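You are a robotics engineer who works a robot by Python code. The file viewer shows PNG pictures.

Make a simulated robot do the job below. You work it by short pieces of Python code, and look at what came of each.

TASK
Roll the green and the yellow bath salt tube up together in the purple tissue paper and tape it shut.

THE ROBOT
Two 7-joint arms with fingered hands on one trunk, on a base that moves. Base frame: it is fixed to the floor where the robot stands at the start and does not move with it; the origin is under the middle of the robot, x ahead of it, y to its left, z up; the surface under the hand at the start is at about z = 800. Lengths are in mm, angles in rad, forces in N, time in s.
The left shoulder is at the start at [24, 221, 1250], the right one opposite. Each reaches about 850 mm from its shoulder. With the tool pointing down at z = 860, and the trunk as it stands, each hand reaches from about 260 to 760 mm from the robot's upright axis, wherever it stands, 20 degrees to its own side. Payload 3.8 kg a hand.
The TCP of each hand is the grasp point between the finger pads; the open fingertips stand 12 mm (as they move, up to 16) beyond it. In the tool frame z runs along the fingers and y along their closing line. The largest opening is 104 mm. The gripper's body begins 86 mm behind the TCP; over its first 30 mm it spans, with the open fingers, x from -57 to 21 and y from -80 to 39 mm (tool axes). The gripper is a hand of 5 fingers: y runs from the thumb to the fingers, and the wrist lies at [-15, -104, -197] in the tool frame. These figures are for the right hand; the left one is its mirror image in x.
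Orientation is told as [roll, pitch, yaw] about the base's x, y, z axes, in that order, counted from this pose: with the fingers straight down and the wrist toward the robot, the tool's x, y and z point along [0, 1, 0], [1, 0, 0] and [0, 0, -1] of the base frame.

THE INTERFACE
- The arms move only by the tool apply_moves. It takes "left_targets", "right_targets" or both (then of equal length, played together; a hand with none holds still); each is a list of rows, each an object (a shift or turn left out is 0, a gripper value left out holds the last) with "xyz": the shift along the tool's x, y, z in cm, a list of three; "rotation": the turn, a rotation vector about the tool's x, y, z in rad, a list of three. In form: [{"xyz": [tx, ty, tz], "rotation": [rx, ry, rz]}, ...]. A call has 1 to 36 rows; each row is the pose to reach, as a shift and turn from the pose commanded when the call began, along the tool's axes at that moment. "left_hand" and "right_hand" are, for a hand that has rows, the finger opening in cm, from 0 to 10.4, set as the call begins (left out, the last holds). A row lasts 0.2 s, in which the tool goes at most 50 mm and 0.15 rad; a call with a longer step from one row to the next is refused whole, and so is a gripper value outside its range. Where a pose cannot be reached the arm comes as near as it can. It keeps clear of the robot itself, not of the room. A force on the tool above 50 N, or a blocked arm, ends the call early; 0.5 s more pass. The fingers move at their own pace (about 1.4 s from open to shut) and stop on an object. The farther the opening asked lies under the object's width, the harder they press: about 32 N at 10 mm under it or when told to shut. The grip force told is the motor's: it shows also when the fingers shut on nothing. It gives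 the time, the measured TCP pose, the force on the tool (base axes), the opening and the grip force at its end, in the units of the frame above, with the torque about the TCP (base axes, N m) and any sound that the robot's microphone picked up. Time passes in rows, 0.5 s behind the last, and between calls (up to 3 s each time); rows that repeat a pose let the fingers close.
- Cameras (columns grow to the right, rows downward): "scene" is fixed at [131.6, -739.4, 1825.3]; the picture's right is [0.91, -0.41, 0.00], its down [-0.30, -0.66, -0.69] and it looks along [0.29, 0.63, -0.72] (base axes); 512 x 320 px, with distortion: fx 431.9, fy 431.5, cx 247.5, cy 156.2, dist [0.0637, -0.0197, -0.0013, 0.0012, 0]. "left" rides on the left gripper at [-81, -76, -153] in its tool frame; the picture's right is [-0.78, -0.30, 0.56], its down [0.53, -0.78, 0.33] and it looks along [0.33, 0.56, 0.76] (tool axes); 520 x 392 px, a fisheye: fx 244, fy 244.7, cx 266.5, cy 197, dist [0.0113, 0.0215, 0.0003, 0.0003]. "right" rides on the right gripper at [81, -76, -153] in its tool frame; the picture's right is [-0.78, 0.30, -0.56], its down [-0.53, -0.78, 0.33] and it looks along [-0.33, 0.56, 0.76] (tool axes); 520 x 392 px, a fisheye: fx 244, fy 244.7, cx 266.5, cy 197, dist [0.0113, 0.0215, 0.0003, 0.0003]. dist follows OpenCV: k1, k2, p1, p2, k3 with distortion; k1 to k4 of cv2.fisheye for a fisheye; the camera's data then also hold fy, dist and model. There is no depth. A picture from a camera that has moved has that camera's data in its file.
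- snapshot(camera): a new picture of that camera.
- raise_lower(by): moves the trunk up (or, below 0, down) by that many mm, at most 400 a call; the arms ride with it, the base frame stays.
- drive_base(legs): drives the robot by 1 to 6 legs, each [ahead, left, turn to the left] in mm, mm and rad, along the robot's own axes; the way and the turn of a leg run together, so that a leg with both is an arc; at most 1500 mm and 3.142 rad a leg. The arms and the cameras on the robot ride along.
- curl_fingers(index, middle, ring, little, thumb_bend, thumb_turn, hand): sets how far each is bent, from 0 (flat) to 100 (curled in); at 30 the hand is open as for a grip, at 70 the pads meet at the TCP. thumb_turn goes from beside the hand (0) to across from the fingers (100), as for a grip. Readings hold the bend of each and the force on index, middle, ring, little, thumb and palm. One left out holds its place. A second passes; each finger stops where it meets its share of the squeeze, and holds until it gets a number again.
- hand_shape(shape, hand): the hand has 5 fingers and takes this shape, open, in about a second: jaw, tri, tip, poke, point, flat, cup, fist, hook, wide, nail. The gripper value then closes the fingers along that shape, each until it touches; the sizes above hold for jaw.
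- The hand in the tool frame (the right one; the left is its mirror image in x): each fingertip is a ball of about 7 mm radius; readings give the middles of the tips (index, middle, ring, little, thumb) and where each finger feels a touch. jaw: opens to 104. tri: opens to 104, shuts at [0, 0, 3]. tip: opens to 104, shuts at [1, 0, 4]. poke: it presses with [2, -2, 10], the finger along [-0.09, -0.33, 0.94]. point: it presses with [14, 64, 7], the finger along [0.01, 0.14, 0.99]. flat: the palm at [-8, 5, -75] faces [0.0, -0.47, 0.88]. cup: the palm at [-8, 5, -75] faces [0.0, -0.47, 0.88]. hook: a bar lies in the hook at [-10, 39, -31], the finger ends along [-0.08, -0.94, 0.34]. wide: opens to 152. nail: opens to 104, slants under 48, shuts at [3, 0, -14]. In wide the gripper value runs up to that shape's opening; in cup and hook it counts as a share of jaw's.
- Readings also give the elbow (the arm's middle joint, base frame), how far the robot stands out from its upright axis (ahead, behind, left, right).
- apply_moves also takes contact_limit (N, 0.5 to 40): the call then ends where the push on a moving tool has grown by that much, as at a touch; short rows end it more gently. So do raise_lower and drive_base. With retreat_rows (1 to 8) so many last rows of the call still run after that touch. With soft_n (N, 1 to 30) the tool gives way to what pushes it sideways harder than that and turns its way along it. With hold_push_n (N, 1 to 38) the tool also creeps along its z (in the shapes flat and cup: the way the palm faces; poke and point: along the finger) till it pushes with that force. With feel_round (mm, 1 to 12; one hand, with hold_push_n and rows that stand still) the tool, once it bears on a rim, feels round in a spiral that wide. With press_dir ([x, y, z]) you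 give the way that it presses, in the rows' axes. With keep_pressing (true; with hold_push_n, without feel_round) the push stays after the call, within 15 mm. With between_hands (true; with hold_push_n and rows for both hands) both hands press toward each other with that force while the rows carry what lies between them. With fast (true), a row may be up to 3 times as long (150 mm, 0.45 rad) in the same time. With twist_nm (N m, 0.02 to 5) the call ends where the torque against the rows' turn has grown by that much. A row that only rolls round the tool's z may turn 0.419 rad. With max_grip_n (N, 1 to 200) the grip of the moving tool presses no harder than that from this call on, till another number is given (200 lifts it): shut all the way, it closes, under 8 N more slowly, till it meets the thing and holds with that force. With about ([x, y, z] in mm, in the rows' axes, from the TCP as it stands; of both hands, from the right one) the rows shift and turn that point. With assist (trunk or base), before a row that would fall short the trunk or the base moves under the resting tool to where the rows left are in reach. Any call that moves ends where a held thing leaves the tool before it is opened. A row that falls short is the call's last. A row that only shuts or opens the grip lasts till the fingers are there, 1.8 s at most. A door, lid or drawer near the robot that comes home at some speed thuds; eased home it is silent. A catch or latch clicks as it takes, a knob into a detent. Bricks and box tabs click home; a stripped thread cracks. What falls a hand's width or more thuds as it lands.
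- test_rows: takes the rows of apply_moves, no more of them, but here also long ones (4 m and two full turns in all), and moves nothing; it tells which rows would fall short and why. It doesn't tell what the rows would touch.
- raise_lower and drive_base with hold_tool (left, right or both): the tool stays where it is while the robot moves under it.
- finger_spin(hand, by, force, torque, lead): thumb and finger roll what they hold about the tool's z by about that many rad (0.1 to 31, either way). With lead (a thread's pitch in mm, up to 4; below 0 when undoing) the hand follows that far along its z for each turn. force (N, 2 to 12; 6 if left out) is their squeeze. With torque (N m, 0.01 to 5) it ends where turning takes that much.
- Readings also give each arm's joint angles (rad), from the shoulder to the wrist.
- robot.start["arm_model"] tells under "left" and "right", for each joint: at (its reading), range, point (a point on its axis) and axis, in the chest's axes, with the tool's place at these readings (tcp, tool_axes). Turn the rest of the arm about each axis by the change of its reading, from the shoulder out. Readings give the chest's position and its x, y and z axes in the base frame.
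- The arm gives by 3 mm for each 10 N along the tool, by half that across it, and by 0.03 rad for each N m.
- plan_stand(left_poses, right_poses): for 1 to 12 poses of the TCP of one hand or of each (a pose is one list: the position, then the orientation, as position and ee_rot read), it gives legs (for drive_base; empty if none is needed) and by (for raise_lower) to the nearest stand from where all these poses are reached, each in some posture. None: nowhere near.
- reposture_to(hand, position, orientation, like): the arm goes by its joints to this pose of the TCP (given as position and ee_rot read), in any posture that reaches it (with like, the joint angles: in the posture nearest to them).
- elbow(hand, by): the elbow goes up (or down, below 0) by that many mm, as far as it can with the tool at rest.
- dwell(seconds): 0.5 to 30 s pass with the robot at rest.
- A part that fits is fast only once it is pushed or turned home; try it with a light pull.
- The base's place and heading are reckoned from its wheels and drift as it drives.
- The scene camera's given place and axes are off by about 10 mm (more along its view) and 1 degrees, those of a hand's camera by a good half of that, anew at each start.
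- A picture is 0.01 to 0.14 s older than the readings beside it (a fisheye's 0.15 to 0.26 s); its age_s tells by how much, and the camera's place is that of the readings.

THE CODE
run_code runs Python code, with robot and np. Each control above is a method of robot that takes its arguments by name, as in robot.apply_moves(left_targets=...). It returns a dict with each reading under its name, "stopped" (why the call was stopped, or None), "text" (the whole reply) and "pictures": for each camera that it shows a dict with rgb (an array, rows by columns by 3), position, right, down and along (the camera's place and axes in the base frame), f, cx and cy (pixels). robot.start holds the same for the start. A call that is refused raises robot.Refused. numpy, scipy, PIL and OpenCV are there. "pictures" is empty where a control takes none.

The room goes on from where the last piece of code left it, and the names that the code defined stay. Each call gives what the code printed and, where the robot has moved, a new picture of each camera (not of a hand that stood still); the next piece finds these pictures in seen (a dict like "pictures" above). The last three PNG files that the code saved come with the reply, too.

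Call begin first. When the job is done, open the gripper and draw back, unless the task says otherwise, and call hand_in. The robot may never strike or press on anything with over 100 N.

Request:
begin()

```text
The code runs in /workdir/runs/start0.
time_s: 0.0
left_position: [462.2, 196.7, 1111.5]
left_ee_rot: [0.0, -0.001, 0.0]
left_contact_force: [-0.7, 0.1, -0.7]
left_ft_torque: [0.02, -0.03, 0.02]
left_gripper_width: 103.7
left_gripper_force: 0.1
left_shape: jaw
left_bend: [30.0, 30.0, 30.0, 30.0, 30.0, 97.0]
left_finger forces: [0.1, 0.1, 0.0, 0.1, 0.1, 0.1]
left_fingertips: [[-6.4, 57.9, 2.7], [10.8, 59.5, 3.4], [27.8, 60.3, 0.4], [43.4, 57.0, -19.1], [0.4, -59.3, 2.2]]
left_joint angles: [0.66, 0.429, -0.223, 2.189, 0.456, -2.009, 0.463]
left_elbow: [202.8, 334.9, 1046.3]
right_position: [420.0, -93.7, 1129.2]
right_ee_rot: [0.0, -0.003, 0.001]
right_contact_force: [0.7, -1.0, -0.3]
right_ft_torque: [0.02, 0.01, 0.0]
right_gripper_width: 103.5
right_gripper_force: 0.0
right_shape: jaw
right_bend: [30.0, 30.0, 30.0, 30.0, 30.0, 97.0]
right_finger forces: [0.0, 0.0, 0.0, 0.0, 0.0, 0.1]
right_fingertips: [[6.3, 57.7, 2.7], [-11.2, 59.4, 3.8], [-28.7, 58.8, 0.3], [-42.7, 56.6, -19.7], [0.4, -59.4, 2.4]]
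right_joint angles: [1.297, 0.754, -0.995, 2.253, -2.199, 1.826, -1.929]
right_elbow: [246.8, -401.8, 1189.6]
trunk travel left (down, up): [-323.0, 133.0]
robot x, y, heading: [-0.6, -2.5, 0.001]
stands out: [538.0, 316.0, 406.0, 470.0]
chest position: [-16.1, 0.5, 1252.8]
chest axes: [[0.9988, 0.0, -0.0485], [0.0, 1.0, 0.0], [0.0485, 0.0, 0.9988]]
at 0 s; pictures: scene, right, left
```

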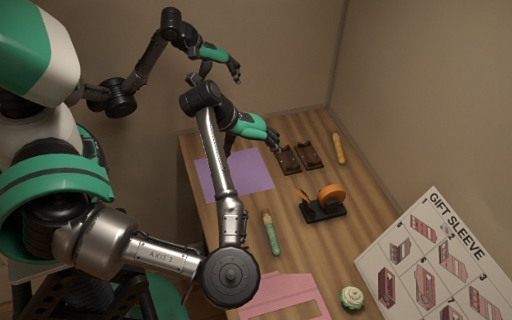

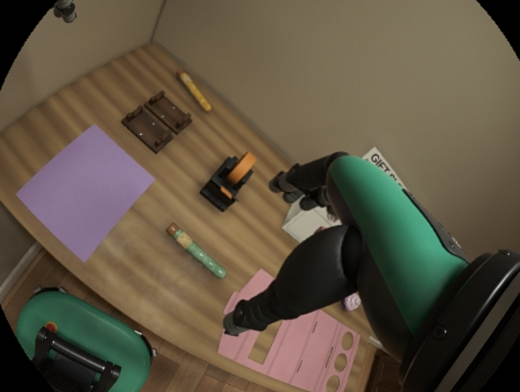

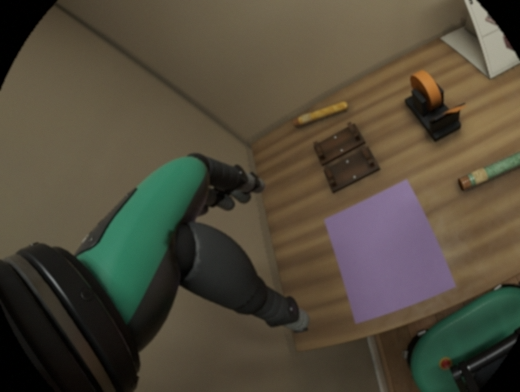

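```python
import numpy as np, cv2, time
from PIL import Image
print(robot.start.keys())
for k,v in robot.start['pictures'].items():
    print(k, {a:b for a,b in v.items() if a!='rgb'})
print(robot.start['arm_model'])
print([m for m in dir(robot) if not m.startswith('_')])
def sv(p,name,scale=3,box=None):
    im=p['rgb'] if isinstance(p,dict) else p
    if box is not None:
        im=im[box[1]:box[3],box[0]:box[2]]
    im=cv2.resize(np.ascontiguousarray(im),None,fx=scale,fy=scale,interpolation=cv2.INTER_CUBIC)
    Image.fromarray(im).save(name)
P0=robot.start['pictures']
sv(P0['scene'],'a.png',3)
sv(P0['right'],'b.png',3)
sv(P0['left'],'c.png',3)
```

```text
dict_keys(['stopped', 'text', 'time_s', 'left_position', 'left_ee_rot', 'left_contact_force', 'left_ft_torque', 'left_gripper_width', 'left_gripper_force', 'left_shape', 'left_bend', 'left_finger forces', 'left_fingertips', 'left_joint angles', 'left_elbow', 'right_position', 'right_ee_rot', 'right_contact_force', 'right_ft_torque', 'right_gripper_width', 'right_gripper_force', 'right_shape', 'right_bend', 'right_finger forces', 'right_fingertips', 'right_joint angles', 'right_elbow', 'trunk travel left (down, up)', 'robot x, y, heading', 'stands out', 'chest position', 'chest axes', 'pictures', 'arm_model'])
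scene {'position': array([ 131.6, -739.4, 1825.3]), 'right': array([ 0.9111, -0.4121,  0.    ]), 'down': array([-0.2971, -0.6567, -0.6931]), 'along': array([ 0.2857,  0.6315, -0.7208]), 'f': 431.9, 'cx': 247.5, 'cy': 156.2, 'fy': 431.5, 'dist': array([ 0.0637, -0.0197, -0.0013,  0.0012,  0.    ]), 'model': 'radial', 'age_s': 0.066}
right {'position': array([ 343.5,  -13.8, 1281.4]), 'right': array([ 0.2977, -0.7761,  0.556 ]), 'down': array([-0.7776, -0.5349, -0.3304]), 'along': array([ 0.5538, -0.334 , -0.7627]), 'f': 244.0, 'cx': 266.5, 'cy': 197.0, 'fy': 244.7, 'dist': array([0.0113, 0.0215, 0.0003, 0.0003]), 'model': 'fisheye', 'age_s': 0.213}
left {'position': array([ 385.5,  113.3, 1264.3]), 'right': array([-0.2966, -0.7749, -0.5581]), 'down': array([-0.7765,  0.5359, -0.3315]), 'along': array([ 0.5561,  0.3351, -0.7606]), 'f': 244.0, 'cx': 266.5, 'cy': 197.0, 'fy': 244.7, 'dist': array([0.0113, 0.0215, 0.0003, 0.0003]), 'model': 'fisheye', 'age_s': 0.206}
{'left': {'at': [0.66008, 0.42865, -0.2227, 2.18847, 0.45483, -2.00922, 0.46304], 'range': [[-1.15192, 2.96706], [-0.40143, 2.56563], [-2.56563, 2.56563], [0.03491, 2.51327], [-2.86234, 2.86234], [-2.00713, 2.00713], [-3.00197, 3.00197]], 'point': [[39.7, 152.1, 0.3], [39.7, 221.1, 0.3], [88.6, 257.5, -62.7], [227.1, 336.5, -194.0], [291.5, 300.7, -113.7], [369.8, 210.5, 74.7], [405.0, 210.5, 32.4]], 'axis': [[0.0, -1.0, 0.0], [0.7899, 0.0, 0.6133], [-0.5578, -0.4157, 0.7184], [0.0743, -0.887, -0.4557], [-0.3509, 0.4045, -0.8445], [-0.3433, -0.8947, -0.2858], [-0.6399, 0.0, 0.7685]], 'slides': [False, False, False, False, False, False, False], 'tcp': [483.7, 195.5, -117.2], 'tool_axes': [[0.0, 1.0, 0.0], [0.9988, 0.0, 0.0486], [0.0486, 0.0, -0.9988]]}, 'right': {'at': [1.2973, 0.75381, -0.99554, 2.25392, -2.19981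, 1.82527, -1.92894], 'range': [[-1.15192, 2.96706], [-0.40143, 2.56563], [-2.56563, 2.56563], [0.03491, 2.51327], [-2.86234, 2.86234], [-2.00713, 2.00713], [-3.00197, 3.00197]], 'point': [[39.7, -152.1, 0.2], [39.7, -221.1, 0.2], [101.2, -281.1, -17.0], [265.4, -402.9, -46.3], [305.1, -312.0, -0.9], [327.3, -109.9, 90.6], [362.5, -109.9, 48.4]], 'axis': [[0.0, -1.0, 0.0], [-0.27, 0.0, -0.9629], [0.702, -0.6844, -0.1968], [-0.1321, -0.3967, 0.9084], [0.0997, 0.9065, 0.4103], [-0.7198, 0.3504, -0.5992], [0.6398, -0.0001, -0.7686]], 'slides': [False, False, False, False, False, False, False], 'tcp': [441.2, -94.9, -101.3], 'tool_axes': [[-0.0001, 1.0, -0.0002], [0.9988, 0.0001, 0.0484], [0.0484, -0.0002, -0.9988]]}}
['Refused', 'start']
at 0 s; pictures: a.png, b.png, c.png
```

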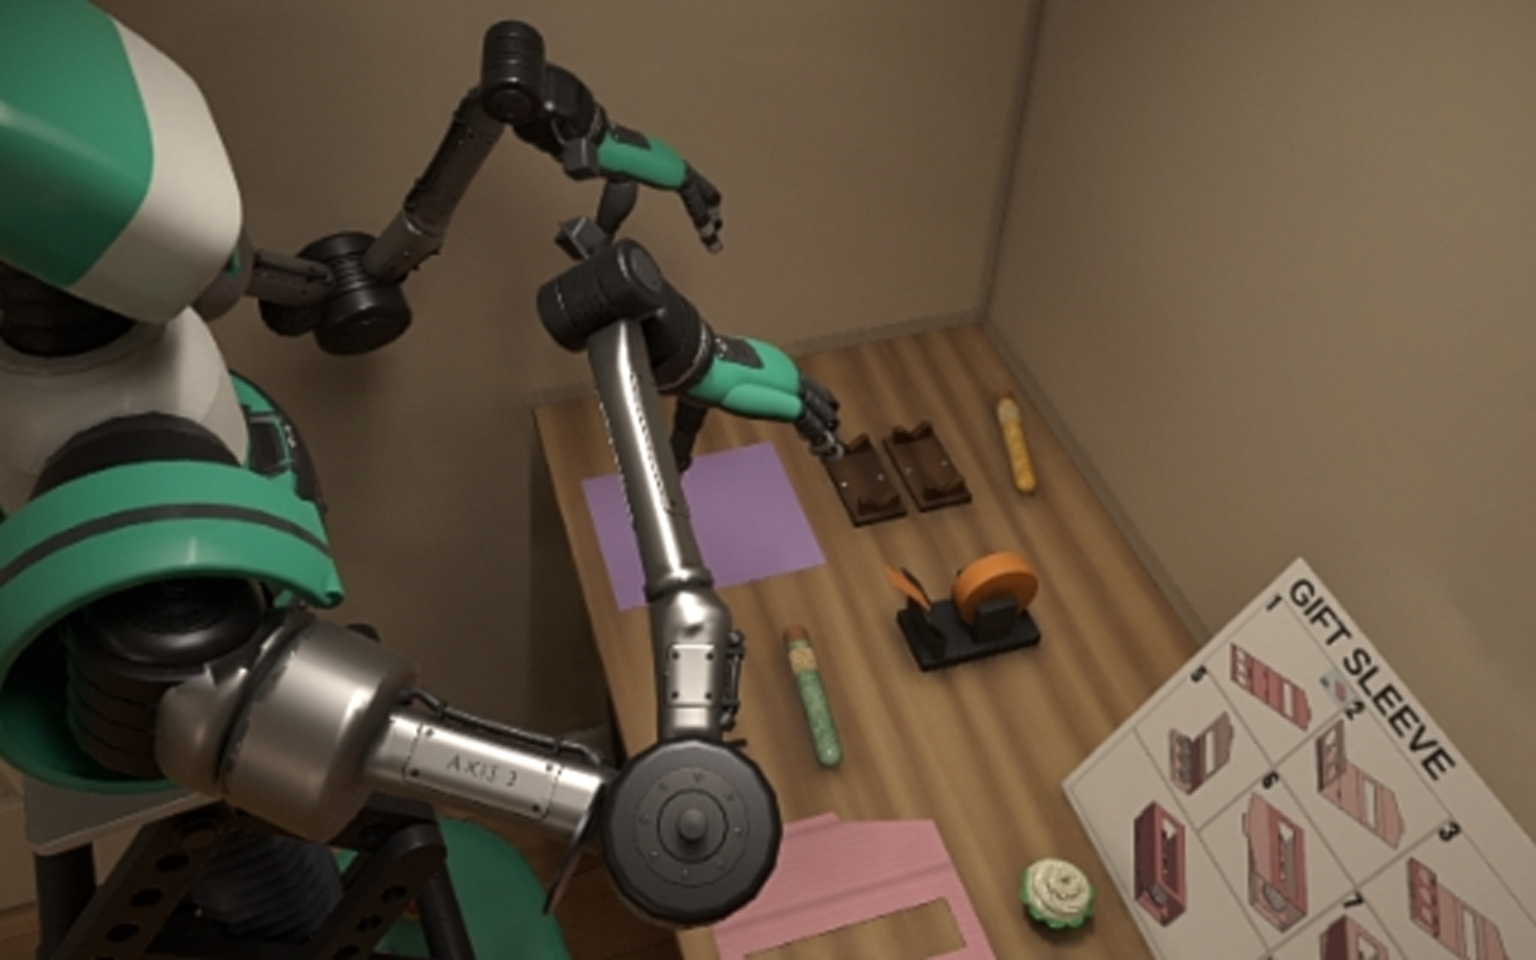

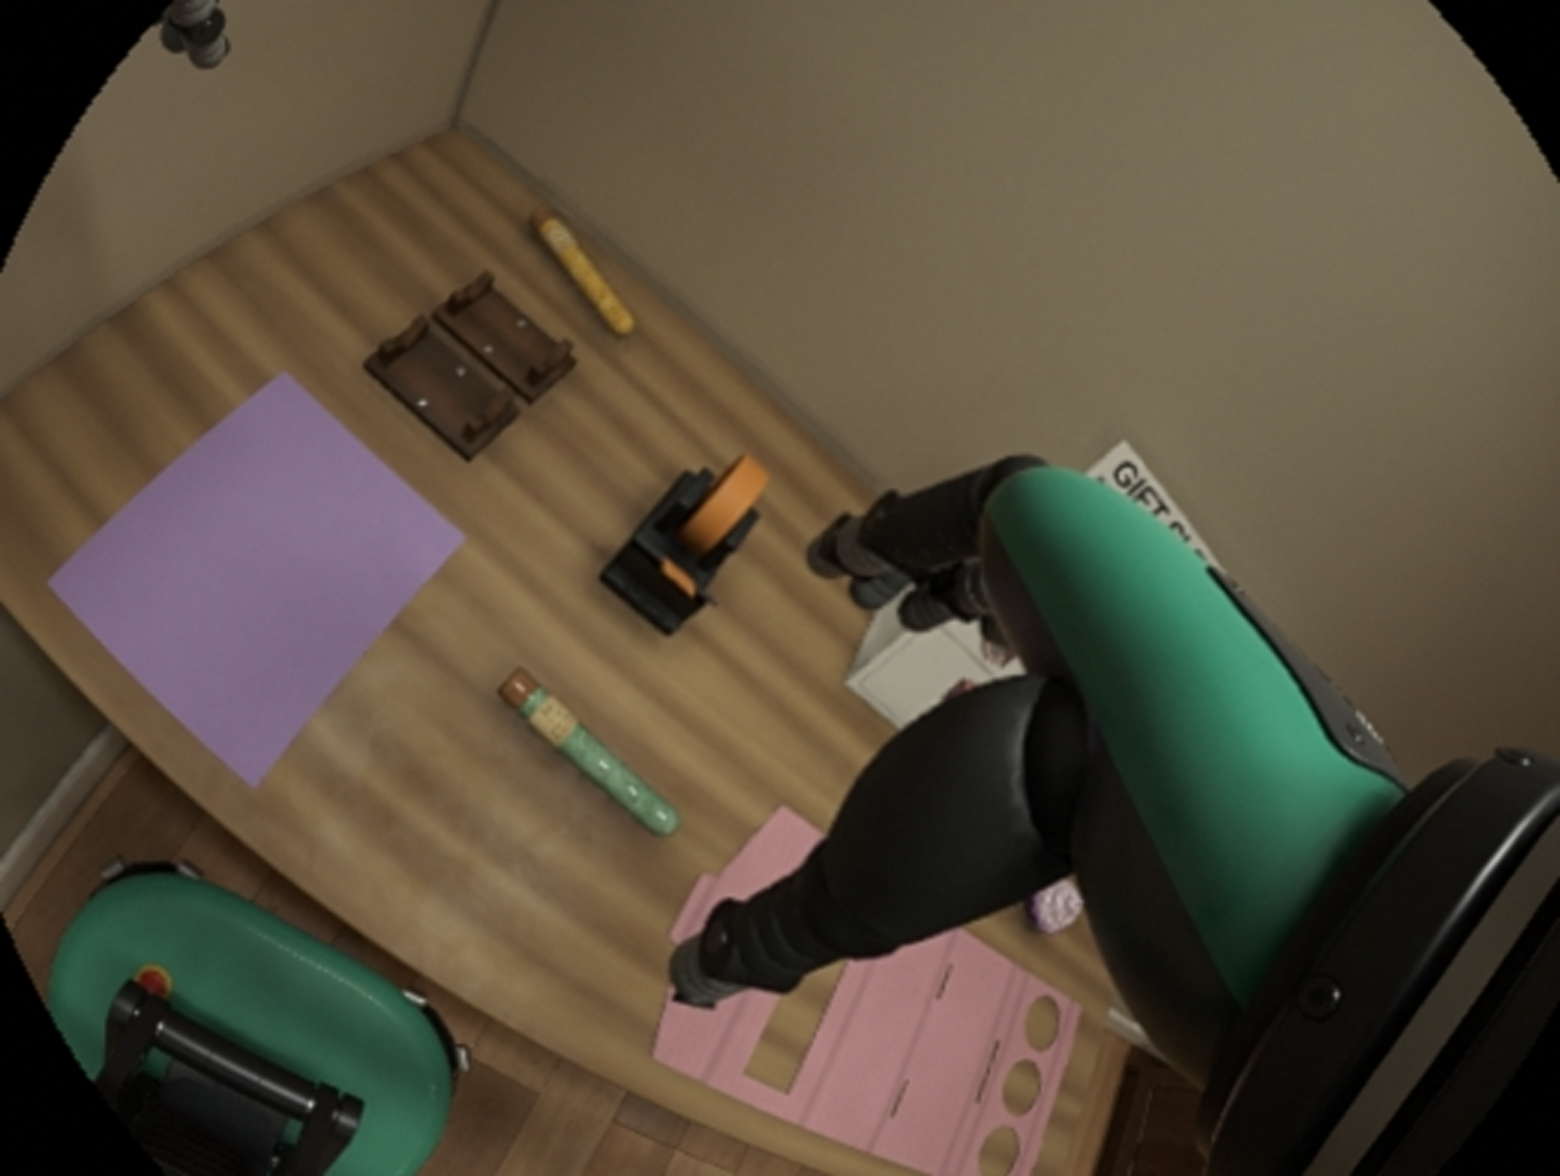

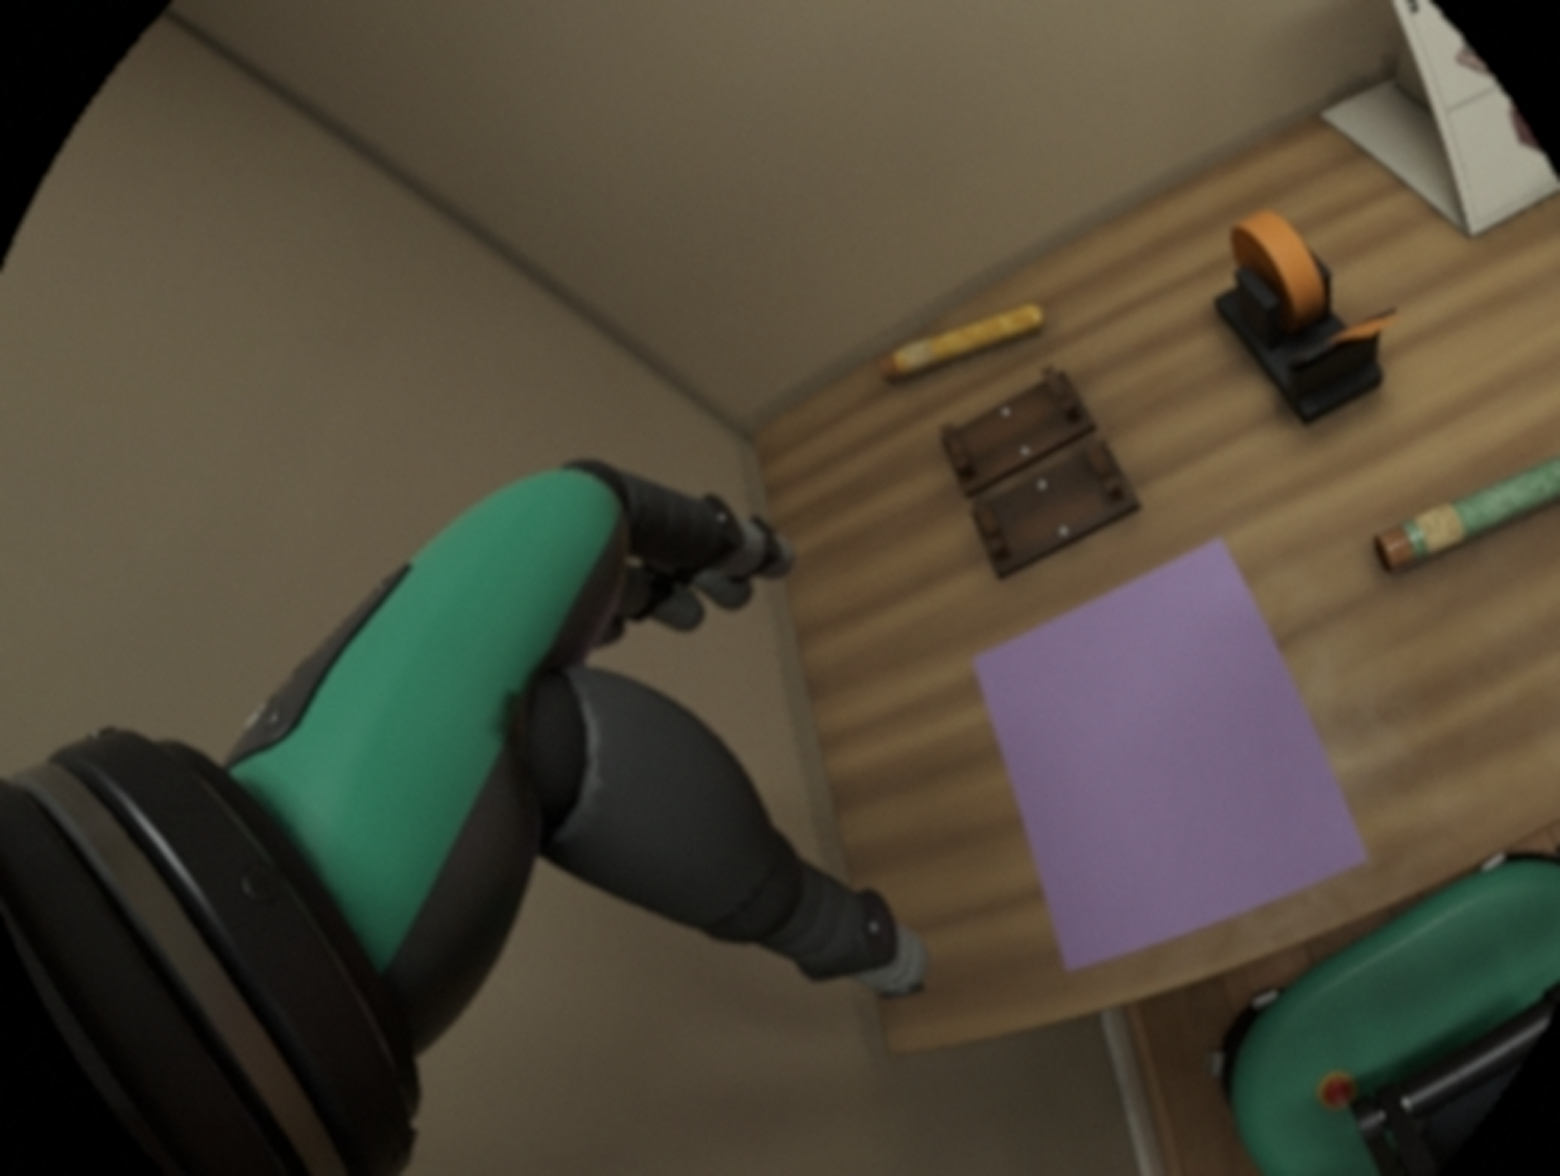

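```python
from scipy.spatial.transform import Rotation as Rot
def camR(p): return np.array([p['right'],p['down'],p['along']],float)
def Kmat(p): return np.array([[p['f'],0,p['cx']],[0,p.get('fy',p['f']),p['cy']],[0,0,1.]])
def ray(p,uv):
    uv=np.array(uv,float).reshape(-1,1,2)
    if p['model']=='fisheye':
        x=(uv[:,0,0]-p['cx'])/p['f']; y=(uv[:,0,1]-p['cy'])/p['fy']
        rd=np.hypot(x,y); th=rd.copy(); k=p['dist']
        for _ in range(20):
            th=rd/(1+k[0]*th**2+k[1]*th**4+k[2]*th**6+k[3]*th**8)
        s=np.sin(th)/np.maximum(rd,1e-9)
        d=np.stack([x*s,y*s,np.cos(th)],1)
    else:
        n=cv2.undistortPoints(uv,Kmat(p),np.array(p['dist'],float))[:,0]
        d=np.c_[n,np.ones(len(n))]
    d=d@camR(p)
    d/=np.linalg.norm(d,axis=1)[:,None]
    return d
def proj(p,X):
    X=np.array(X,float).reshape(-1,3)
    c=(X-p['position'])@camR(p).T
    if p['model']=='fisheye':
        r=np.hypot(c[:,0],c[:,1]); th=np.arctan2(r,c[:,2]); k=p['dist']
        td=th*(1+k[0]*th**2+k[1]*th**4+k[2]*th**6+k[3]*th**8)
        s=td/np.maximum(r,1e-9)
        return np.stack([p['cx']+p['f']*c[:,0]*s,p['cy']+p['fy']*c[:,1]*s],1)
    else:
        return cv2.projectPoints(c,np.zeros(3),np.zeros(3),Kmat(p),np.array(p['dist'],float))[0][:,0]
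def onz(p,uv,z):
    d=ray(p,uv); t=(z-p['position'][2])/d[:,2]
    return p['position']+d*t[:,None]
def tri(obs):
    A=np.zeros((3,3));b=np.zeros(3)
    for p,uv in obs:
        d=ray(p,uv)[0]; M=np.eye(3)-np.outer(d,d); A+=M;b+=M@p['position']
    X=np.linalg.solve(A,b)
    err=[float(np.linalg.norm(proj(p,X)[0]-np.array(uv))) for p,uv in obs]
    return X.round(1),np.round(err,1)
def u3(x,y,s=3,o=(0,0)): return ((x+0.5)/s-0.5+o[0],(y+0.5)/s-0.5+o[1])
np.set_printoptions(suppress=True,precision=2,linewidth=160)
S,Rr,L=P0['scene'],P0['right'],P0['left']
pts={'paper far left':[(S,(772,442)),(Rr,(286,372)),(L,(973,660))],
'paper far right':[(S,(826,563)),(Rr,(466,538)),(L,(1222,538))],
'paper near right':[(S,(620,611)),(Rr,(254,789)),(L,(1367,860))],
'paper near left':[(S,(582,481)),(Rr,(48,583)),(L,(1067,970))],
'green cork':[(S,(794,632)),(Rr,(512,682)),(L,(1385,552))],
'green end':[(S,(830,760)),(Rr,(668,826))],
'yellow cork':[(S,(1004,396)),(Rr,(537,214)),(L,(888,370))],
'yellow end':[(S,(1027,487)),(Rr,(626,328)),(L,(1038,315))],
'screw1':[(S,(843,484)),(Rr,(423,402)),(L,(1063,531))],
'screw2':[(S,(880,477)),(Rr,(461,371)),(L,(1042,484))],
'screw3':[(S,(908,469)),(Rr,(489,349)),(L,(1025,451))],
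'screw4':[(S,(944,462)),(Rr,(521,323)),(L,(1006,412))],
'table corner':[(S,(985,322)),(Rr,(455,128)),(L,(752,437))],
'table near left':[(S,(534,408)),(L,(890,1053))],
'disp near left':[(S,(897,618)),(Rr,(600,577)),(L,(1308,418))],
'disp near right':[(S,(922,668)),(Rr,(668,632)),(L,(1382,378))],
}
for k,o in pts.items():
    print(k,*tri([(p,u3(*uv)) for p,uv in o]),[onz(p,u3(*uv),800)[0,:2].round(0) for p,uv in o])
```

```text
paper far left [607.2 224.5 763.2] [1.9 3.5 1.5] [array([585., 185.]), array([594., 215.]), array([592., 213.])]
paper far right [575.2  24.4 775.9] [1.6 3.2 2.2] [array([560.,   3.]), array([567.,  29.]), array([568.,  24.])]
paper near right [349.6  54.9 775.2] [1.3 4.2 2.7] [array([346.,  32.]), array([349.,  59.]), array([350.,  53.])]
paper near left [377.5 254.9 765.4] [1.7 4.4 2.4] [array([371., 216.]), array([376., 246.]), array([375., 241.])]
green cork [497.  -56.2 793.7] [1.  2.4 2.2] [array([492., -63.]), array([496., -51.]), array([497., -58.])]
green end [ 463.4 -198.   788.1] [0.2 0.2] [array([ 459., -204.]), array([ 461., -194.])]
yellow cork [878.  161.4 792.3] [3.2 3.6 1. ] [array([861., 142.]), array([881., 168.]), array([873., 159.])]
yellow end [823.1  23.8 791.9] [3.3 2.8 1.5] [array([806.,   9.]), array([824.,  28.]), array([821.,  24.])]
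screw1 [644.2 115.3 782.9] [2.5 3.3 1.9] [array([627.,  95.]), array([639., 117.]), array([638., 112.])]
screw2 [687.2 108.6 783.5] [2.8 3.3 1.8] [array([669.,  87.]), array([682., 111.]), array([681., 106.])]
screw3 [719.6 104.  786.2] [2.7 2.9 1.5] [array([703.,  85.]), array([716., 106.]), array([714., 102.])]
screw4 [762.2  98.3 785.9] [2.8 3.1 1.5] [array([744.,  78.]), array([757., 102.]), array([755.,  97.])]
table corner [955.7 321.  759.3] [3.3 2.6 1.2] [array([912., 266.]), array([919., 302.]), array([914., 307.])]
table near left [366.8 402.5 751.1] [1.1 1.8] [array([359., 347.]), array([365., 377.])]
disp near left [604.1 -77.1 788.2] [2.2 3.1 2.9] [array([592., -89.]), array([600., -69.]), array([603., -78.])]
disp near right [ 595.2 -142.1  790. ] [2.  2.4 2.4] [array([ 585., -151.]), array([ 592., -135.]), array([ 594., -142.])]
at 0 s; pictures: none, as the robot has not moved
```

```python
R0=np.array([[0,1,0],[1,0,0],[0,0,-1.]]).T
def Rof(rpy): return Rot.from_euler('xyz',rpy).as_matrix()@R0
def rpyof(R): return Rot.from_matrix(R@R0.T).as_euler('xyz')
ST=dict(robot.start)
LOG=[]   # pictures with tool poses
def upd(r,keep=True):
    for k,v in r.items():
        if k not in('pictures',): ST[k]=v
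    return r
def pose(h): return np.array(ST[h+'_position'],float),Rof(ST[h+'_ee_rot'])
def rowof(p0,Rc,p,R):
    return {'xyz':[float(a) for a in (Rc.T@(np.array(p,float)-p0))/10],'rotation':[float(a) for a in Rot.from_matrix(Rc.T@R).as_rotvec()]}
def nsteps(a,b,step,rstep):
    return max(1,int(np.ceil(max(np.linalg.norm(np.array(b[0])-a[0])/step,np.linalg.norm(Rot.from_matrix(a[1].T@b[1]).as_rotvec())/rstep)-1e-9)))
def interp(a,b,n):
    rv=Rot.from_matrix(a[1].T@b[1]).as_rotvec()
    return [(a[0]+(np.array(b[0],float)-a[0])*i/n,a[1]@Rot.from_rotvec(rv*i/n).as_matrix()) for i in range(1,n+1)]
def brief(r,hands=('left','right')):
    if r.get('stopped'): print('STOPPED:',r['stopped'])
    for h in hands:
        if h+'_position' in r:
            print(h[0].upper(),np.round(r[h+'_position'],1),np.round(r[h+'_ee_rot'],3),'F',r.get(h+'_contact_force'),'w',r.get(h+'_gripper_width'),'g',r.get(h+'_gripper_force'),'ff',r.get(h+'_finger forces'))
    known=('stopped','text','time_s','pictures','trunk travel left (down, up)','robot x, y, heading','stands out','chest position','chest axes')
    sk=('position','ee_rot','contact_force','ft_torque','gripper_width','gripper_force','shape','bend','finger forces','fingertips','joint angles','elbow')
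    for k,v in r.items():
        if k in known or any(k==h+'_'+s for h in('left','right') for s in sk): continue
        print('  ',k,':',v)
def mkrows(left=None,right=None,step=40,rstep=0.12,hold=0):
    W={}
    for h,w in(('left',left),('right',right)):
        if w is None: continue
        if isinstance(w,tuple): w=[w]
        cur=pose(h); ww=[]
        for p,R in w:
            if R is None: R=(ww[-1][1] if ww else cur[1])
            R=np.array(R,float)
            if R.shape==(3,): R=Rof(R)
            ww.append((np.array(p,float),R))
        W[h]=[cur]+ww
    n=len(next(iter(W.values())))
    out={h:[] for h in W}
    for i in range(1,n):
        k=max(nsteps(W[h][i-1],W[h][i],step,rstep) for h in W)
        for h in W: out[h]+=interp(W[h][i-1],W[h][i],k)
    for h in W: out[h]+=[out[h][-1]]*hold
    return {h+'_targets':[rowof(*W[h][0],p,R) for p,R in out[h]] for h in W}
def go(left=None,right=None,step=40,rstep=0.12,hold=0,quiet=False,**kw):
    rows=mkrows(left,right,step,rstep,hold)
    r=upd(robot.apply_moves(**rows,**kw))
    if not quiet: brief(r,[k.split('_')[0] for k in rows])
    return r
def test(left=None,right=None,**kw):
    rows=mkrows(left,right,1e4,10)
    r=robot.test_rows(**rows); print(r['text'][:900]); return r
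def snap(cam,tag=''):
    r=robot.snapshot(camera=cam); upd(r)
    p=r['pictures'][cam]; p['cam']=cam; p['tag']=tag
    if cam!='scene': p['tool']=pose(cam)
    LOG.append(p); return p
for k in P0:
    P0[k]['cam']=k; P0[k]['tag']='start'
    if k!='scene': P0[k]['tool']=pose(k)
    LOG.append(P0[k])
r=test(left=([560,200,980],[0,0,0]),right=([560,-160,980],[0,0,0]))
```

```text
every row is in reach
left fingertips at the last pose, as now bent (base frame): [[617.0, 193.0, 977.0], [618.0, 210.0, 976.0], [619.0, 227.0, 980.0], [616.0, 242.0, 999.0], [500.0, 199.0, 978.0]]
right fingertips at the last pose, as now bent (base frame): [[617.0, -155.0, 977.0], [618.0, -172.0, 976.0], [618.0, -189.0, 980.0], [617.0, -204.0, 999.0], [500.0, -161.0, 978.0]]
at 0 s; pictures: scene
```

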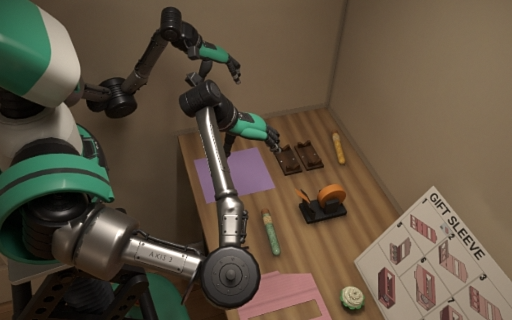

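```python
r=go(right=([540,-190,980],[0,0,0]),hold=2)
p=snap('right','a1'); sv(p,'a.png',2.5)
print(ST['right_elbow'],ST['right_joint angles'],ST['stands out'],ST['chest position'],ST['left_elbow'])
```

```text
R [ 539.1 -187.9  980.2] [ 0. -0.  0.] F [0.4, -1.0, 0.7] w 103.7 g 0.0 ff [0.0, 0.0, 0.1, 0.0, 0.0, 0.0]
   left_mean force : [-0.15, 0.18, 0.19]
   right_mean force : [0.56, 0.37, -0.12]
   right joints allow a turn about the tool's z of : [2.793, -0.524]
[205.5, -435.0, 1156.6] [1.063, 0.909, -1.117, 1.866, -2.391, 1.251, -2.218] [615.0, 316.0, 406.0, 511.0] [-16.4, 0.6, 1252.8] [202.8, 334.9, 1046.3]
at 2 s; pictures: scene, right, a.png
```

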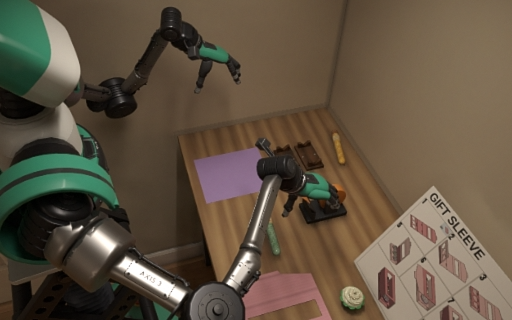

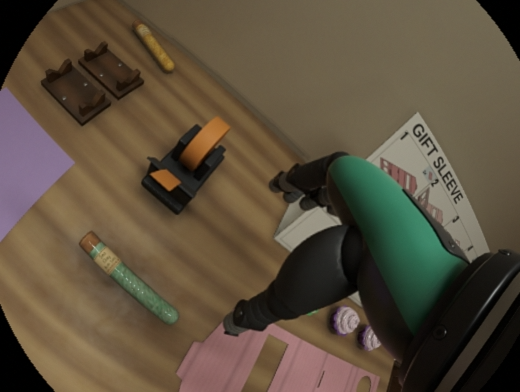

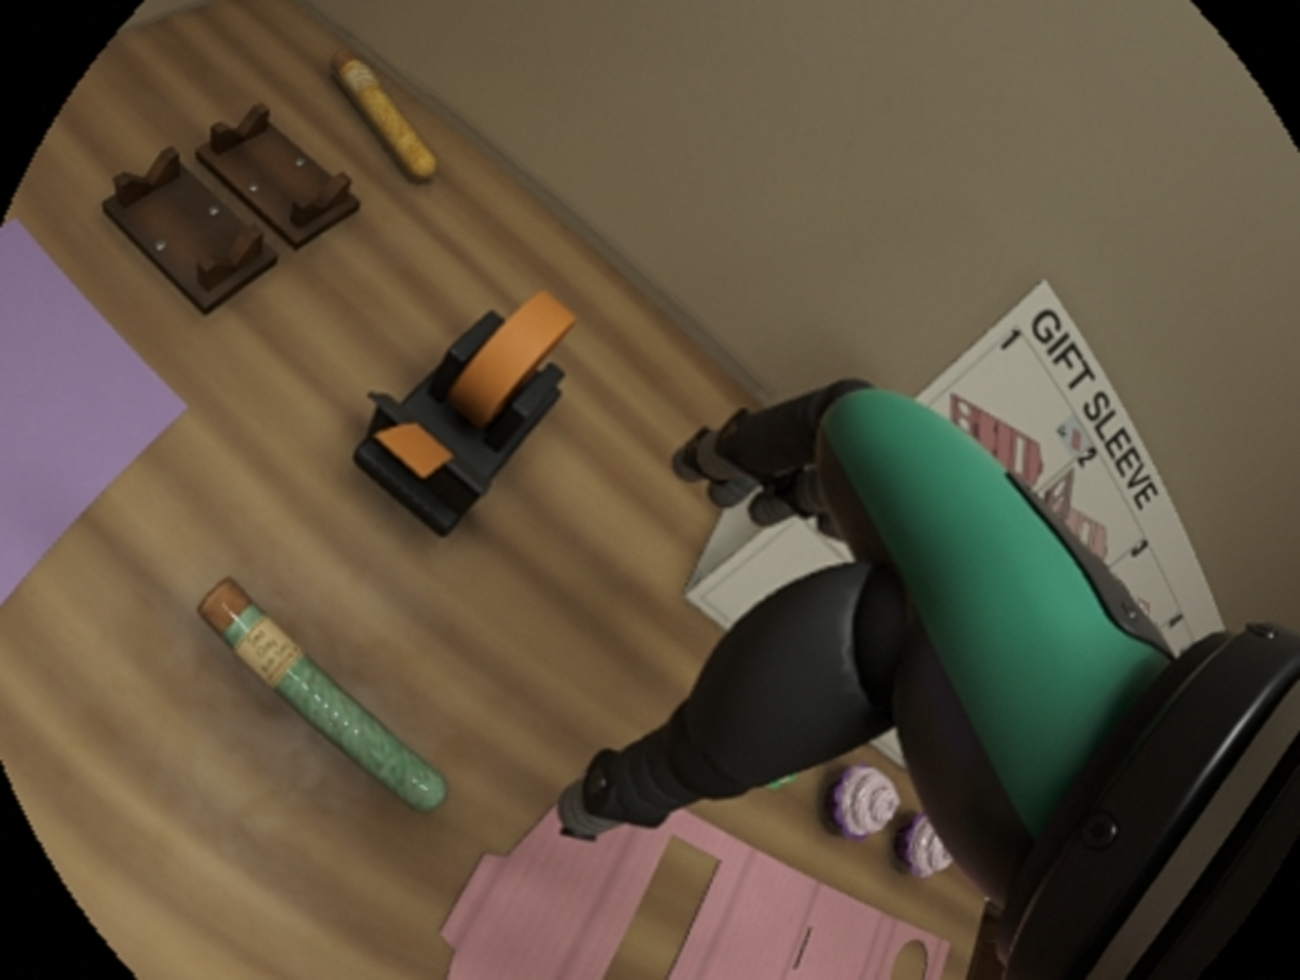

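```python
views=[([470,-120,930],[0,0,0]),([560,-30,970],[0,0,0.3]),([660,-170,990],[0,-0.15,-0.4]),([560,-250,950],[0.2,0,-0.7]),([470,-120,960],[0,0.0,-0.9]),([430,-20,960],[-0.15,0,-0.4])]
for i,v in enumerate(views):
    rr=robot.test_rows(**mkrows(right=v,step=1e4,rstep=10))
    if 'every row is in reach' not in rr['text']:
        print(i,rr['text'][:300]); continue
    r=go(right=v,hold=3,quiet=True)
    if r['stopped']: print(r['stopped']); break
    p=snap('right','r%d'%i); print(i,ST['right_position'],ST['right_ee_rot'],ST['right_elbow'])
ims=[p['rgb'] for p in LOG if p['tag'].startswith('r')]
while len(ims)<6: ims.append(np.zeros_like(ims[0]))
Image.fromarray(np.vstack([np.hstack(ims[:3]),np.hstack(ims[3:6])])).save('a.png')
```

```text
0 [469.8, -123.6, 927.0] [0.003, 0.005, -0.001] [197.0, -422.1, 1126.1]
1 [560.5, -31.9, 972.3] [-0.003, -0.002, 0.298] [267.8, -339.7, 1141.4]
2 [660.4, -169.1, 988.8] [-0.002, -0.144, -0.399] [278.2, -339.0, 1163.3]
3 [561.1, -249.7, 949.9] [0.2, -0.005, -0.702] [196.3, -435.6, 1144.3]
4 [469.8, -118.2, 960.4] [0.002, 0.001, -0.9] [273.8, -350.3, 1169.3]
5 [429.8, -21.0, 960.4] [-0.15, -0.004, -0.4] [307.7, -290.2, 1214.2]
at 12 s; pictures: scene, right, a.png
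```

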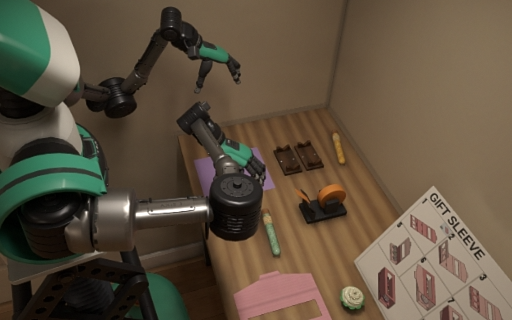

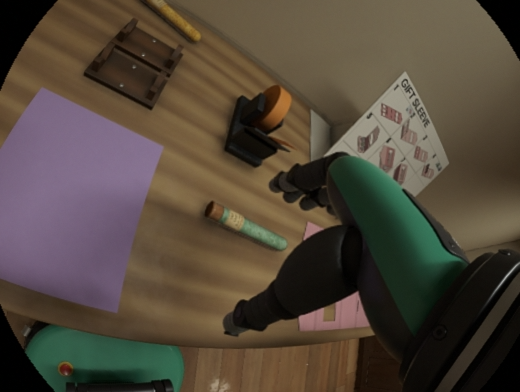

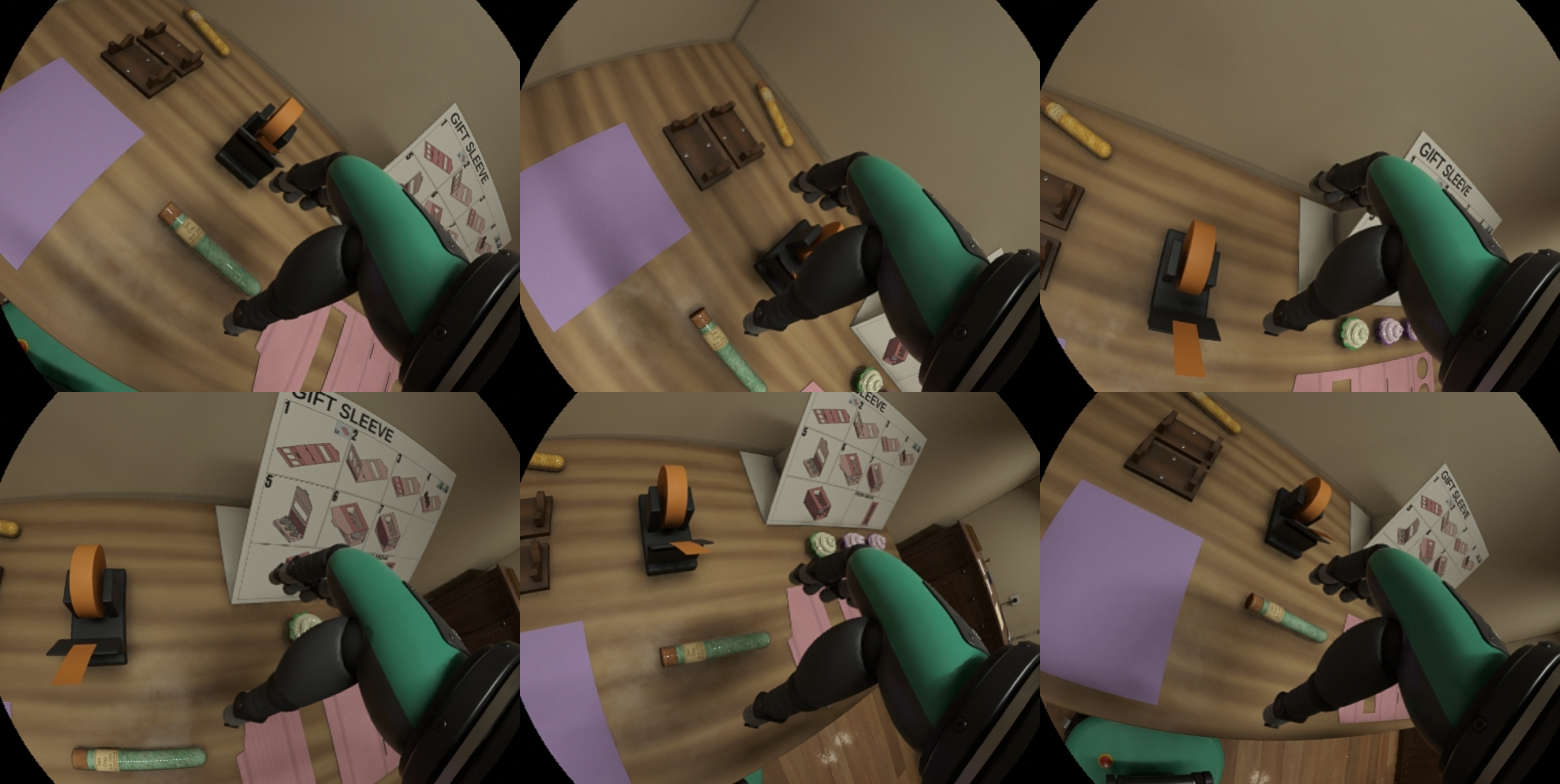

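```python
print('left cam skirting floor edge',onz(L,[u3(1124,1010),u3(1158,1170)],0))
print('right cam skirting floor edge',onz(Rr,[u3(125,745),u3(10,890)],0))
print('scene skirting',onz(S,[u3(575,765),u3(610,760)],0))
# room corner line
for z in (900,1000,1100,1200):
    pass
def line_vert(obs):
    A=[];b=[]
    for p,uv in obs:
        d=ray(p,uv)[0]; n=np.array([-d[1],d[0]]); n/=np.linalg.norm(n); A.append(n); b.append(n@p['position'][:2])
    return np.linalg.lstsq(np.array(A),np.array(b),rcond=None)[0]
print('corner',line_vert([(S,u3(1040,10)),(S,u3(990,290)),(L,u3(170,15)),(L,u3(700,405)),(Rr,u3(497,5)),(Rr,u3(460,110))]))
sv(seen['scene'],'a.png',4,(140,100,400,320))
```

```text
left cam skirting floor edge [[256.18 399.5    0.  ]
 [-23.14 447.53   0.  ]]
right cam skirting floor edge [[298.19 401.04   0.  ]
 [  2.73 448.8    0.  ]]
scene skirting [[339.26 373.31  -0.  ]
 [393.26 358.7    0.  ]]
corner [958.53 326.89]
at 12 s; pictures: a.png
```

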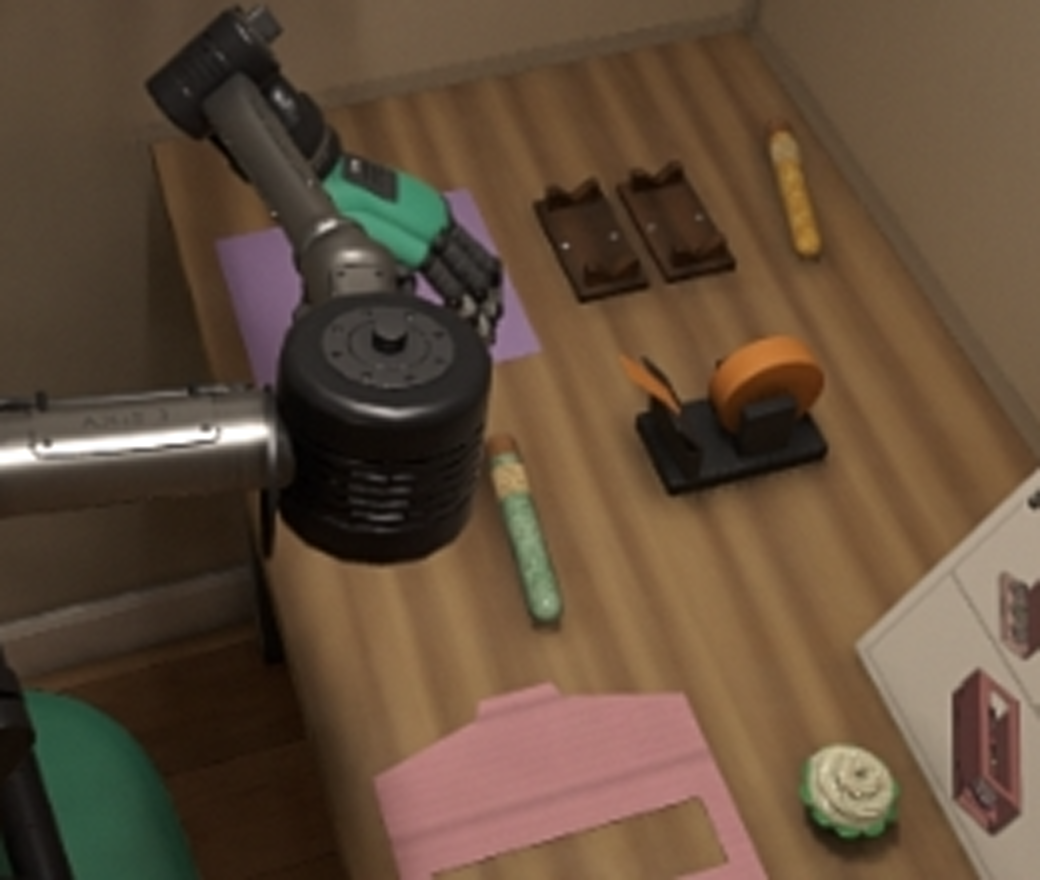

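```python
from scipy.optimize import least_squares
from scipy import ndimage as ndi
def paper_edge(p,maxn=200):
    im=p['rgb'].astype(float)
    m=(im[...,2]-im[...,1])/(im[...,1]+im[...,2]+30)
    m=cv2.GaussianBlur(m,(0,0),0.7)
    pur=(m>0.07)&(im[...,2]>im[...,0]*0.98)&(im[...,2]>70)
    lab,n=ndi.label(pur)
    if n==0: return np.zeros((0,2))
    sz=ndi.sum(pur,lab,range(1,n+1)); k=np.argmax(sz)+1
    if sz[k-1]<800: return np.zeros((0,2))
    msk=ndi.binary_fill_holes(lab==k)
    c=max(cv2.findContours(msk.astype(np.uint8),cv2.RETR_EXTERNAL,cv2.CHAIN_APPROX_NONE)[0],key=len)[:,0].astype(float)
    sm=cv2.GaussianBlur(msk.astype(float),(0,0),2.5); gy,gx=np.gradient(sm)
    out=[]; d=im[...,2]-im[...,1]
    d=cv2.GaussianBlur(d,(0,0),0.6)
    for x,y in c[::max(1,len(c)//maxn)]:
        if x<7 or y<7 or x>im.shape[1]-8 or y>im.shape[0]-8: continue
        n=-np.array([gx[int(y),int(x)],gy[int(y),int(x)]]); n/=np.linalg.norm(n)+1e-9
        t=np.arange(-5,6.01,0.25); xs=x+t*n[0]; ys=y+t*n[1]
        v=ndi.map_coordinates(d,[ys,xs],order=1); o=[ndi.map_coordinates(im[...,ch],[ys[-3:],xs[-3:]],order=1).mean() for ch in range(3)]
        if not(o[0]>o[1]+10 and o[1]>o[2]+10 and o[0]>60): continue
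        mid=(v[:6].mean()+v[-6:].mean())/2
        i=np.argmax(v<mid)
        if i==0: continue
        tt=t[i-1]+0.25*(v[i-1]-mid)/(v[i-1]-v[i]); out.append((x+tt*n[0],y+tt*n[1]))
    return np.array(out).reshape(-1,2)
def dot(p,X,rad=7):
    uv=proj(p,X)[0]; x,y=int(round(uv[0])),int(round(uv[1]))
    H,W=p['rgb'].shape[:2]
    if x<rad+3 or y<rad+3 or x>=W-rad-3 or y>=H-rad-3: return None
    g=p['rgb'][...,2].astype(float); g=cv2.GaussianBlur(g,(0,0),0.8)-cv2.GaussianBlur(g,(0,0),3)
    w=g[y-rad:y+rad+1,x-rad:x+rad+1]; j,i=np.unravel_index(np.argmax(w),w.shape)
    if w.max()<10: return None
    x+=i-rad; y+=j-rad; w=np.clip(g[y-2:y+3,x-2:x+3],0,None); yy,xx=np.mgrid[-2:3,-2:3]
    return (x+(w*xx).sum()/w.sum(),y+(w*yy).sum()/w.sum())
SCR=np.array([[644.2,115.3,782.9],[687.2,108.6,783.5],[719.6,104,786.2],[762.2,98.3,785.9]])
for p in LOG:
    p['edge']=paper_edge(p); p['dots']=[dot(p,X,5) for X in SCR]
    print(p['cam'],p['tag'],len(p['edge']),[None if d is None else np.round(d,1).tolist() for d in p['dots']])
def corr(p,c):
    # c: 6-vector: shift (camera axes, mm), rotation (camera axes)
    q=dict(p); Rc=camR(p).T
    U,_,Vt=np.linalg.svd(Rc); Rc=U@Vt
    q['position']=p['position']+Rc@c[:3]
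    Rn=Rc@Rot.from_rotvec(c[3:]).as_matrix()
    q['right'],q['down'],q['along']=Rn.T
    return q
def rectres(X,pp):
    cx,cy,a,lu,lv=pp; u=np.array([np.cos(a),np.sin(a)]); v=np.array([-np.sin(a),np.cos(a)])
    d=X[:,:2]-[cx,cy]; du=np.abs(d@u)-lu/2; dv=np.abs(d@v)-lv/2
    return np.maximum(du,dv)
def fit(views,x0=None):
    def un(x): return {'scene':x[0:6]*[1,1,1,.001,.001,.001],'right':x[6:12]*[1,1,1,.001,.001,.001],'left':x[12:18]*[1,1,1,.001,.001,.001]},x[18],x[19:24],x[24:36].reshape(4,3)
    def res(x):
        C,zt,pp,sc=un(x); R=[]
        for p in views:
            q=corr(p,C[p['cam']])
            if len(p['edge']):
                X=onz(q,p['edge'],zt); dist=np.linalg.norm(X-q['position'],axis=1)
                R.append(rectres(X,pp)/dist*p['f']*0.35)
            for i,d in enumerate(p['dots']):
                if d is not None: R.append((proj(q,sc[i])[0]-d)*1.0)
        R.append(x[0:6]/[10,10,15,15,15,15]*.5); R.append(x[6:12]/[4,4,6,9,9,9]*.5); R.append(x[12:18]/[4,4,6,9,9,9]*.5)
        return np.concatenate(R)
    if x0 is None: x0=np.r_[np.zeros(18),785,470,140,-0.14,225,195,SCR.ravel()]
    s=least_squares(res,x0,loss='soft_l1',f_scale=0.5)
    return s,un(s.x)
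s,(CAL,ZT,PP,SC)=fit(LOG)
print(np.sqrt(np.mean(s.fun**2)),CAL,ZT,PP,SC,sep='\n')
np.set_printoptions(precision=3)
print(CAL,PP)
```

```text
scene start 0 [[281.2, 160.8], [293.0, 158.7], [302.2, 156.2], [313.9, 154.2]]
right start 286 [[140.5, 133.7], [153.2, 123.4], [162.2, 116.0], [173.1, 107.5]]
left start 381 [[354.0, 176.5], [346.9, 161.1], [341.2, 149.9], [334.9, 137.0]]
right a1 144 [None, None, None, None]
right r0 143 [[128.7, 84.5], None, [157.8, 61.1], None]
right r1 190 [[165.8, 155.4], [188.1, 144.7], [204.0, 137.6], [222.5, 129.5]]
right r2 0 [None, None, None, None]
right r3 0 [None, None, None, None]
right r4 104 [None, None, None, None]
right r5 203 [[122.0, 97.2], None, [142.9, 55.2], [153.7, 40.9]]
0.45651630213672645
{'scene': array([-0.13, -2.31, -0.6 ,  0.01, -0.  , -0.02]), 'right': array([-0.18,  3.38,  5.5 ,  0.01, -0.  , -0.  ]), 'left': array([-0.43,  2.89,  3.73,  0.  , -0.  ,  0.  ])}
799.0603645888846
[474.01 136.94  -0.13 219.94 190.17]
[[638.96 114.91 799.74]
 [679.62 109.99 804.55]
 [711.45 105.48 805.  ]
 [751.59  99.4  808.13]]
{'scene': array([-0.135, -2.314, -0.597,  0.011, -0.001, -0.018]), 'right': array([-0.178,  3.384,  5.502,  0.011, -0.001, -0.001]), 'left': array([-0.43 ,  2.888,  3.733,  0.005, -0.003,  0.001])} [474.006 136.938  -0.131 219.939 190.169]
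at 12 s; pictures: none, as the robot has not moved
```

```python
def cc(p): return corr(p,CAL[p['cam']])
for p in LOG: p['dots']=[dot(cc(p),X,4) for X in SC]
s,(CAL,ZT,PP,SC)=fit(LOG,s.x)
print(np.sqrt(np.mean(s.fun**2)),CAL,ZT,PP,SC,sep='\n')
T={p['tag']+p['cam'][0]:p for p in LOG}
def ortho(p,z=None,xr=(300,950),yr=(-450,420),res=1.0,ang=0,c=(0,0),raw=False):
    q=p if raw else cc(p); z=ZT if z is None else z
    xs=np.arange(xr[1],xr[0],-res); ys=np.arange(yr[1],yr[0],-res)
    U,V=np.meshgrid(xs,ys,indexing='ij')
    X=c[0]+np.cos(ang)*U-np.sin(ang)*V; Y=c[1]+np.sin(ang)*U+np.cos(ang)*V
    W=np.stack([X,Y,np.full_like(X,z)],-1).reshape(-1,3)
    uv=proj(q,W).reshape(*X.shape,2).astype(np.float32)
    return cv2.remap(p['rgb'],uv[...,0],uv[...,1],cv2.INTER_CUBIC)
print('sign corners',tri([(cc(S),u3(1300,557)),(cc(Rr),u3(1124,440)),(cc(T['a1r']),u3(1044,281,2.5))]),tri([(cc(S),u3(1063,785)),(cc(Rr),u3(846,682)),(cc(T['a1r']),u3(684,594,2.5))]))
print('table edge',onz(cc(Rr),[u3(110,715),u3(300,880),u3(600,1070)],ZT),onz(cc(L),[u3(892,1053),u3(1300,945)],ZT))
print('base front',tri([(cc(Rr),u3(415,997)),]*2) if 0 else '', 'estop',tri([(cc(Rr),u3(152,980)),(cc(L),u3(1336,1090))]))
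for z in (200,300): print(z,onz(cc(Rr),[u3(290,922),u3(190,870),u3(415,997)],z))
Image.fromarray(np.hstack([ortho(Rr,xr=(250,1000),res=1.2),ortho(L,xr=(250,1000),res=1.2)])).save('a.png')
```

```text
0.09944454162752134
{'scene': array([-0.954, -2.717, -2.135,  0.013, -0.002, -0.008]), 'right': array([-0.893,  3.672,  6.3  ,  0.011, -0.001, -0.002]), 'left': array([ 0.104,  3.443,  4.447,  0.005, -0.003,  0.001])}
798.1540518268525
[473.974 136.927  -0.131 219.822 190.101]
[[634.645 114.825 808.261]
 [675.892 109.382 809.024]
 [708.489 105.151 808.761]
 [748.749  99.479 810.198]]
sign corners (array([ 791.9, -310.5, 1063.2]), array([0.8, 0.6, 0.3])) (array([ 645.9, -290.5,  799.2]), array([0.4, 0.5, 0.7]))
table edge [[ 338.403  156.96   798.154]
 [ 319.893    6.695  798.154]
 [ 291.316 -212.475  798.154]] [[368.017 378.118 798.154]
 [329.464 112.967 798.154]]
base front  estop (array([ 88.7, 139.3, 285.3]), array([1., 1.]))
200 [[ 233.383   23.382  200.   ]
 [ 223.074  172.053  200.   ]
 [ 221.306 -169.758  200.   ]]
300 [[ 243.662   19.609  300.   ]
 [ 234.312  154.449  300.   ]
 [ 232.708 -155.562  300.   ]]
at 12 s; pictures: a.png
```

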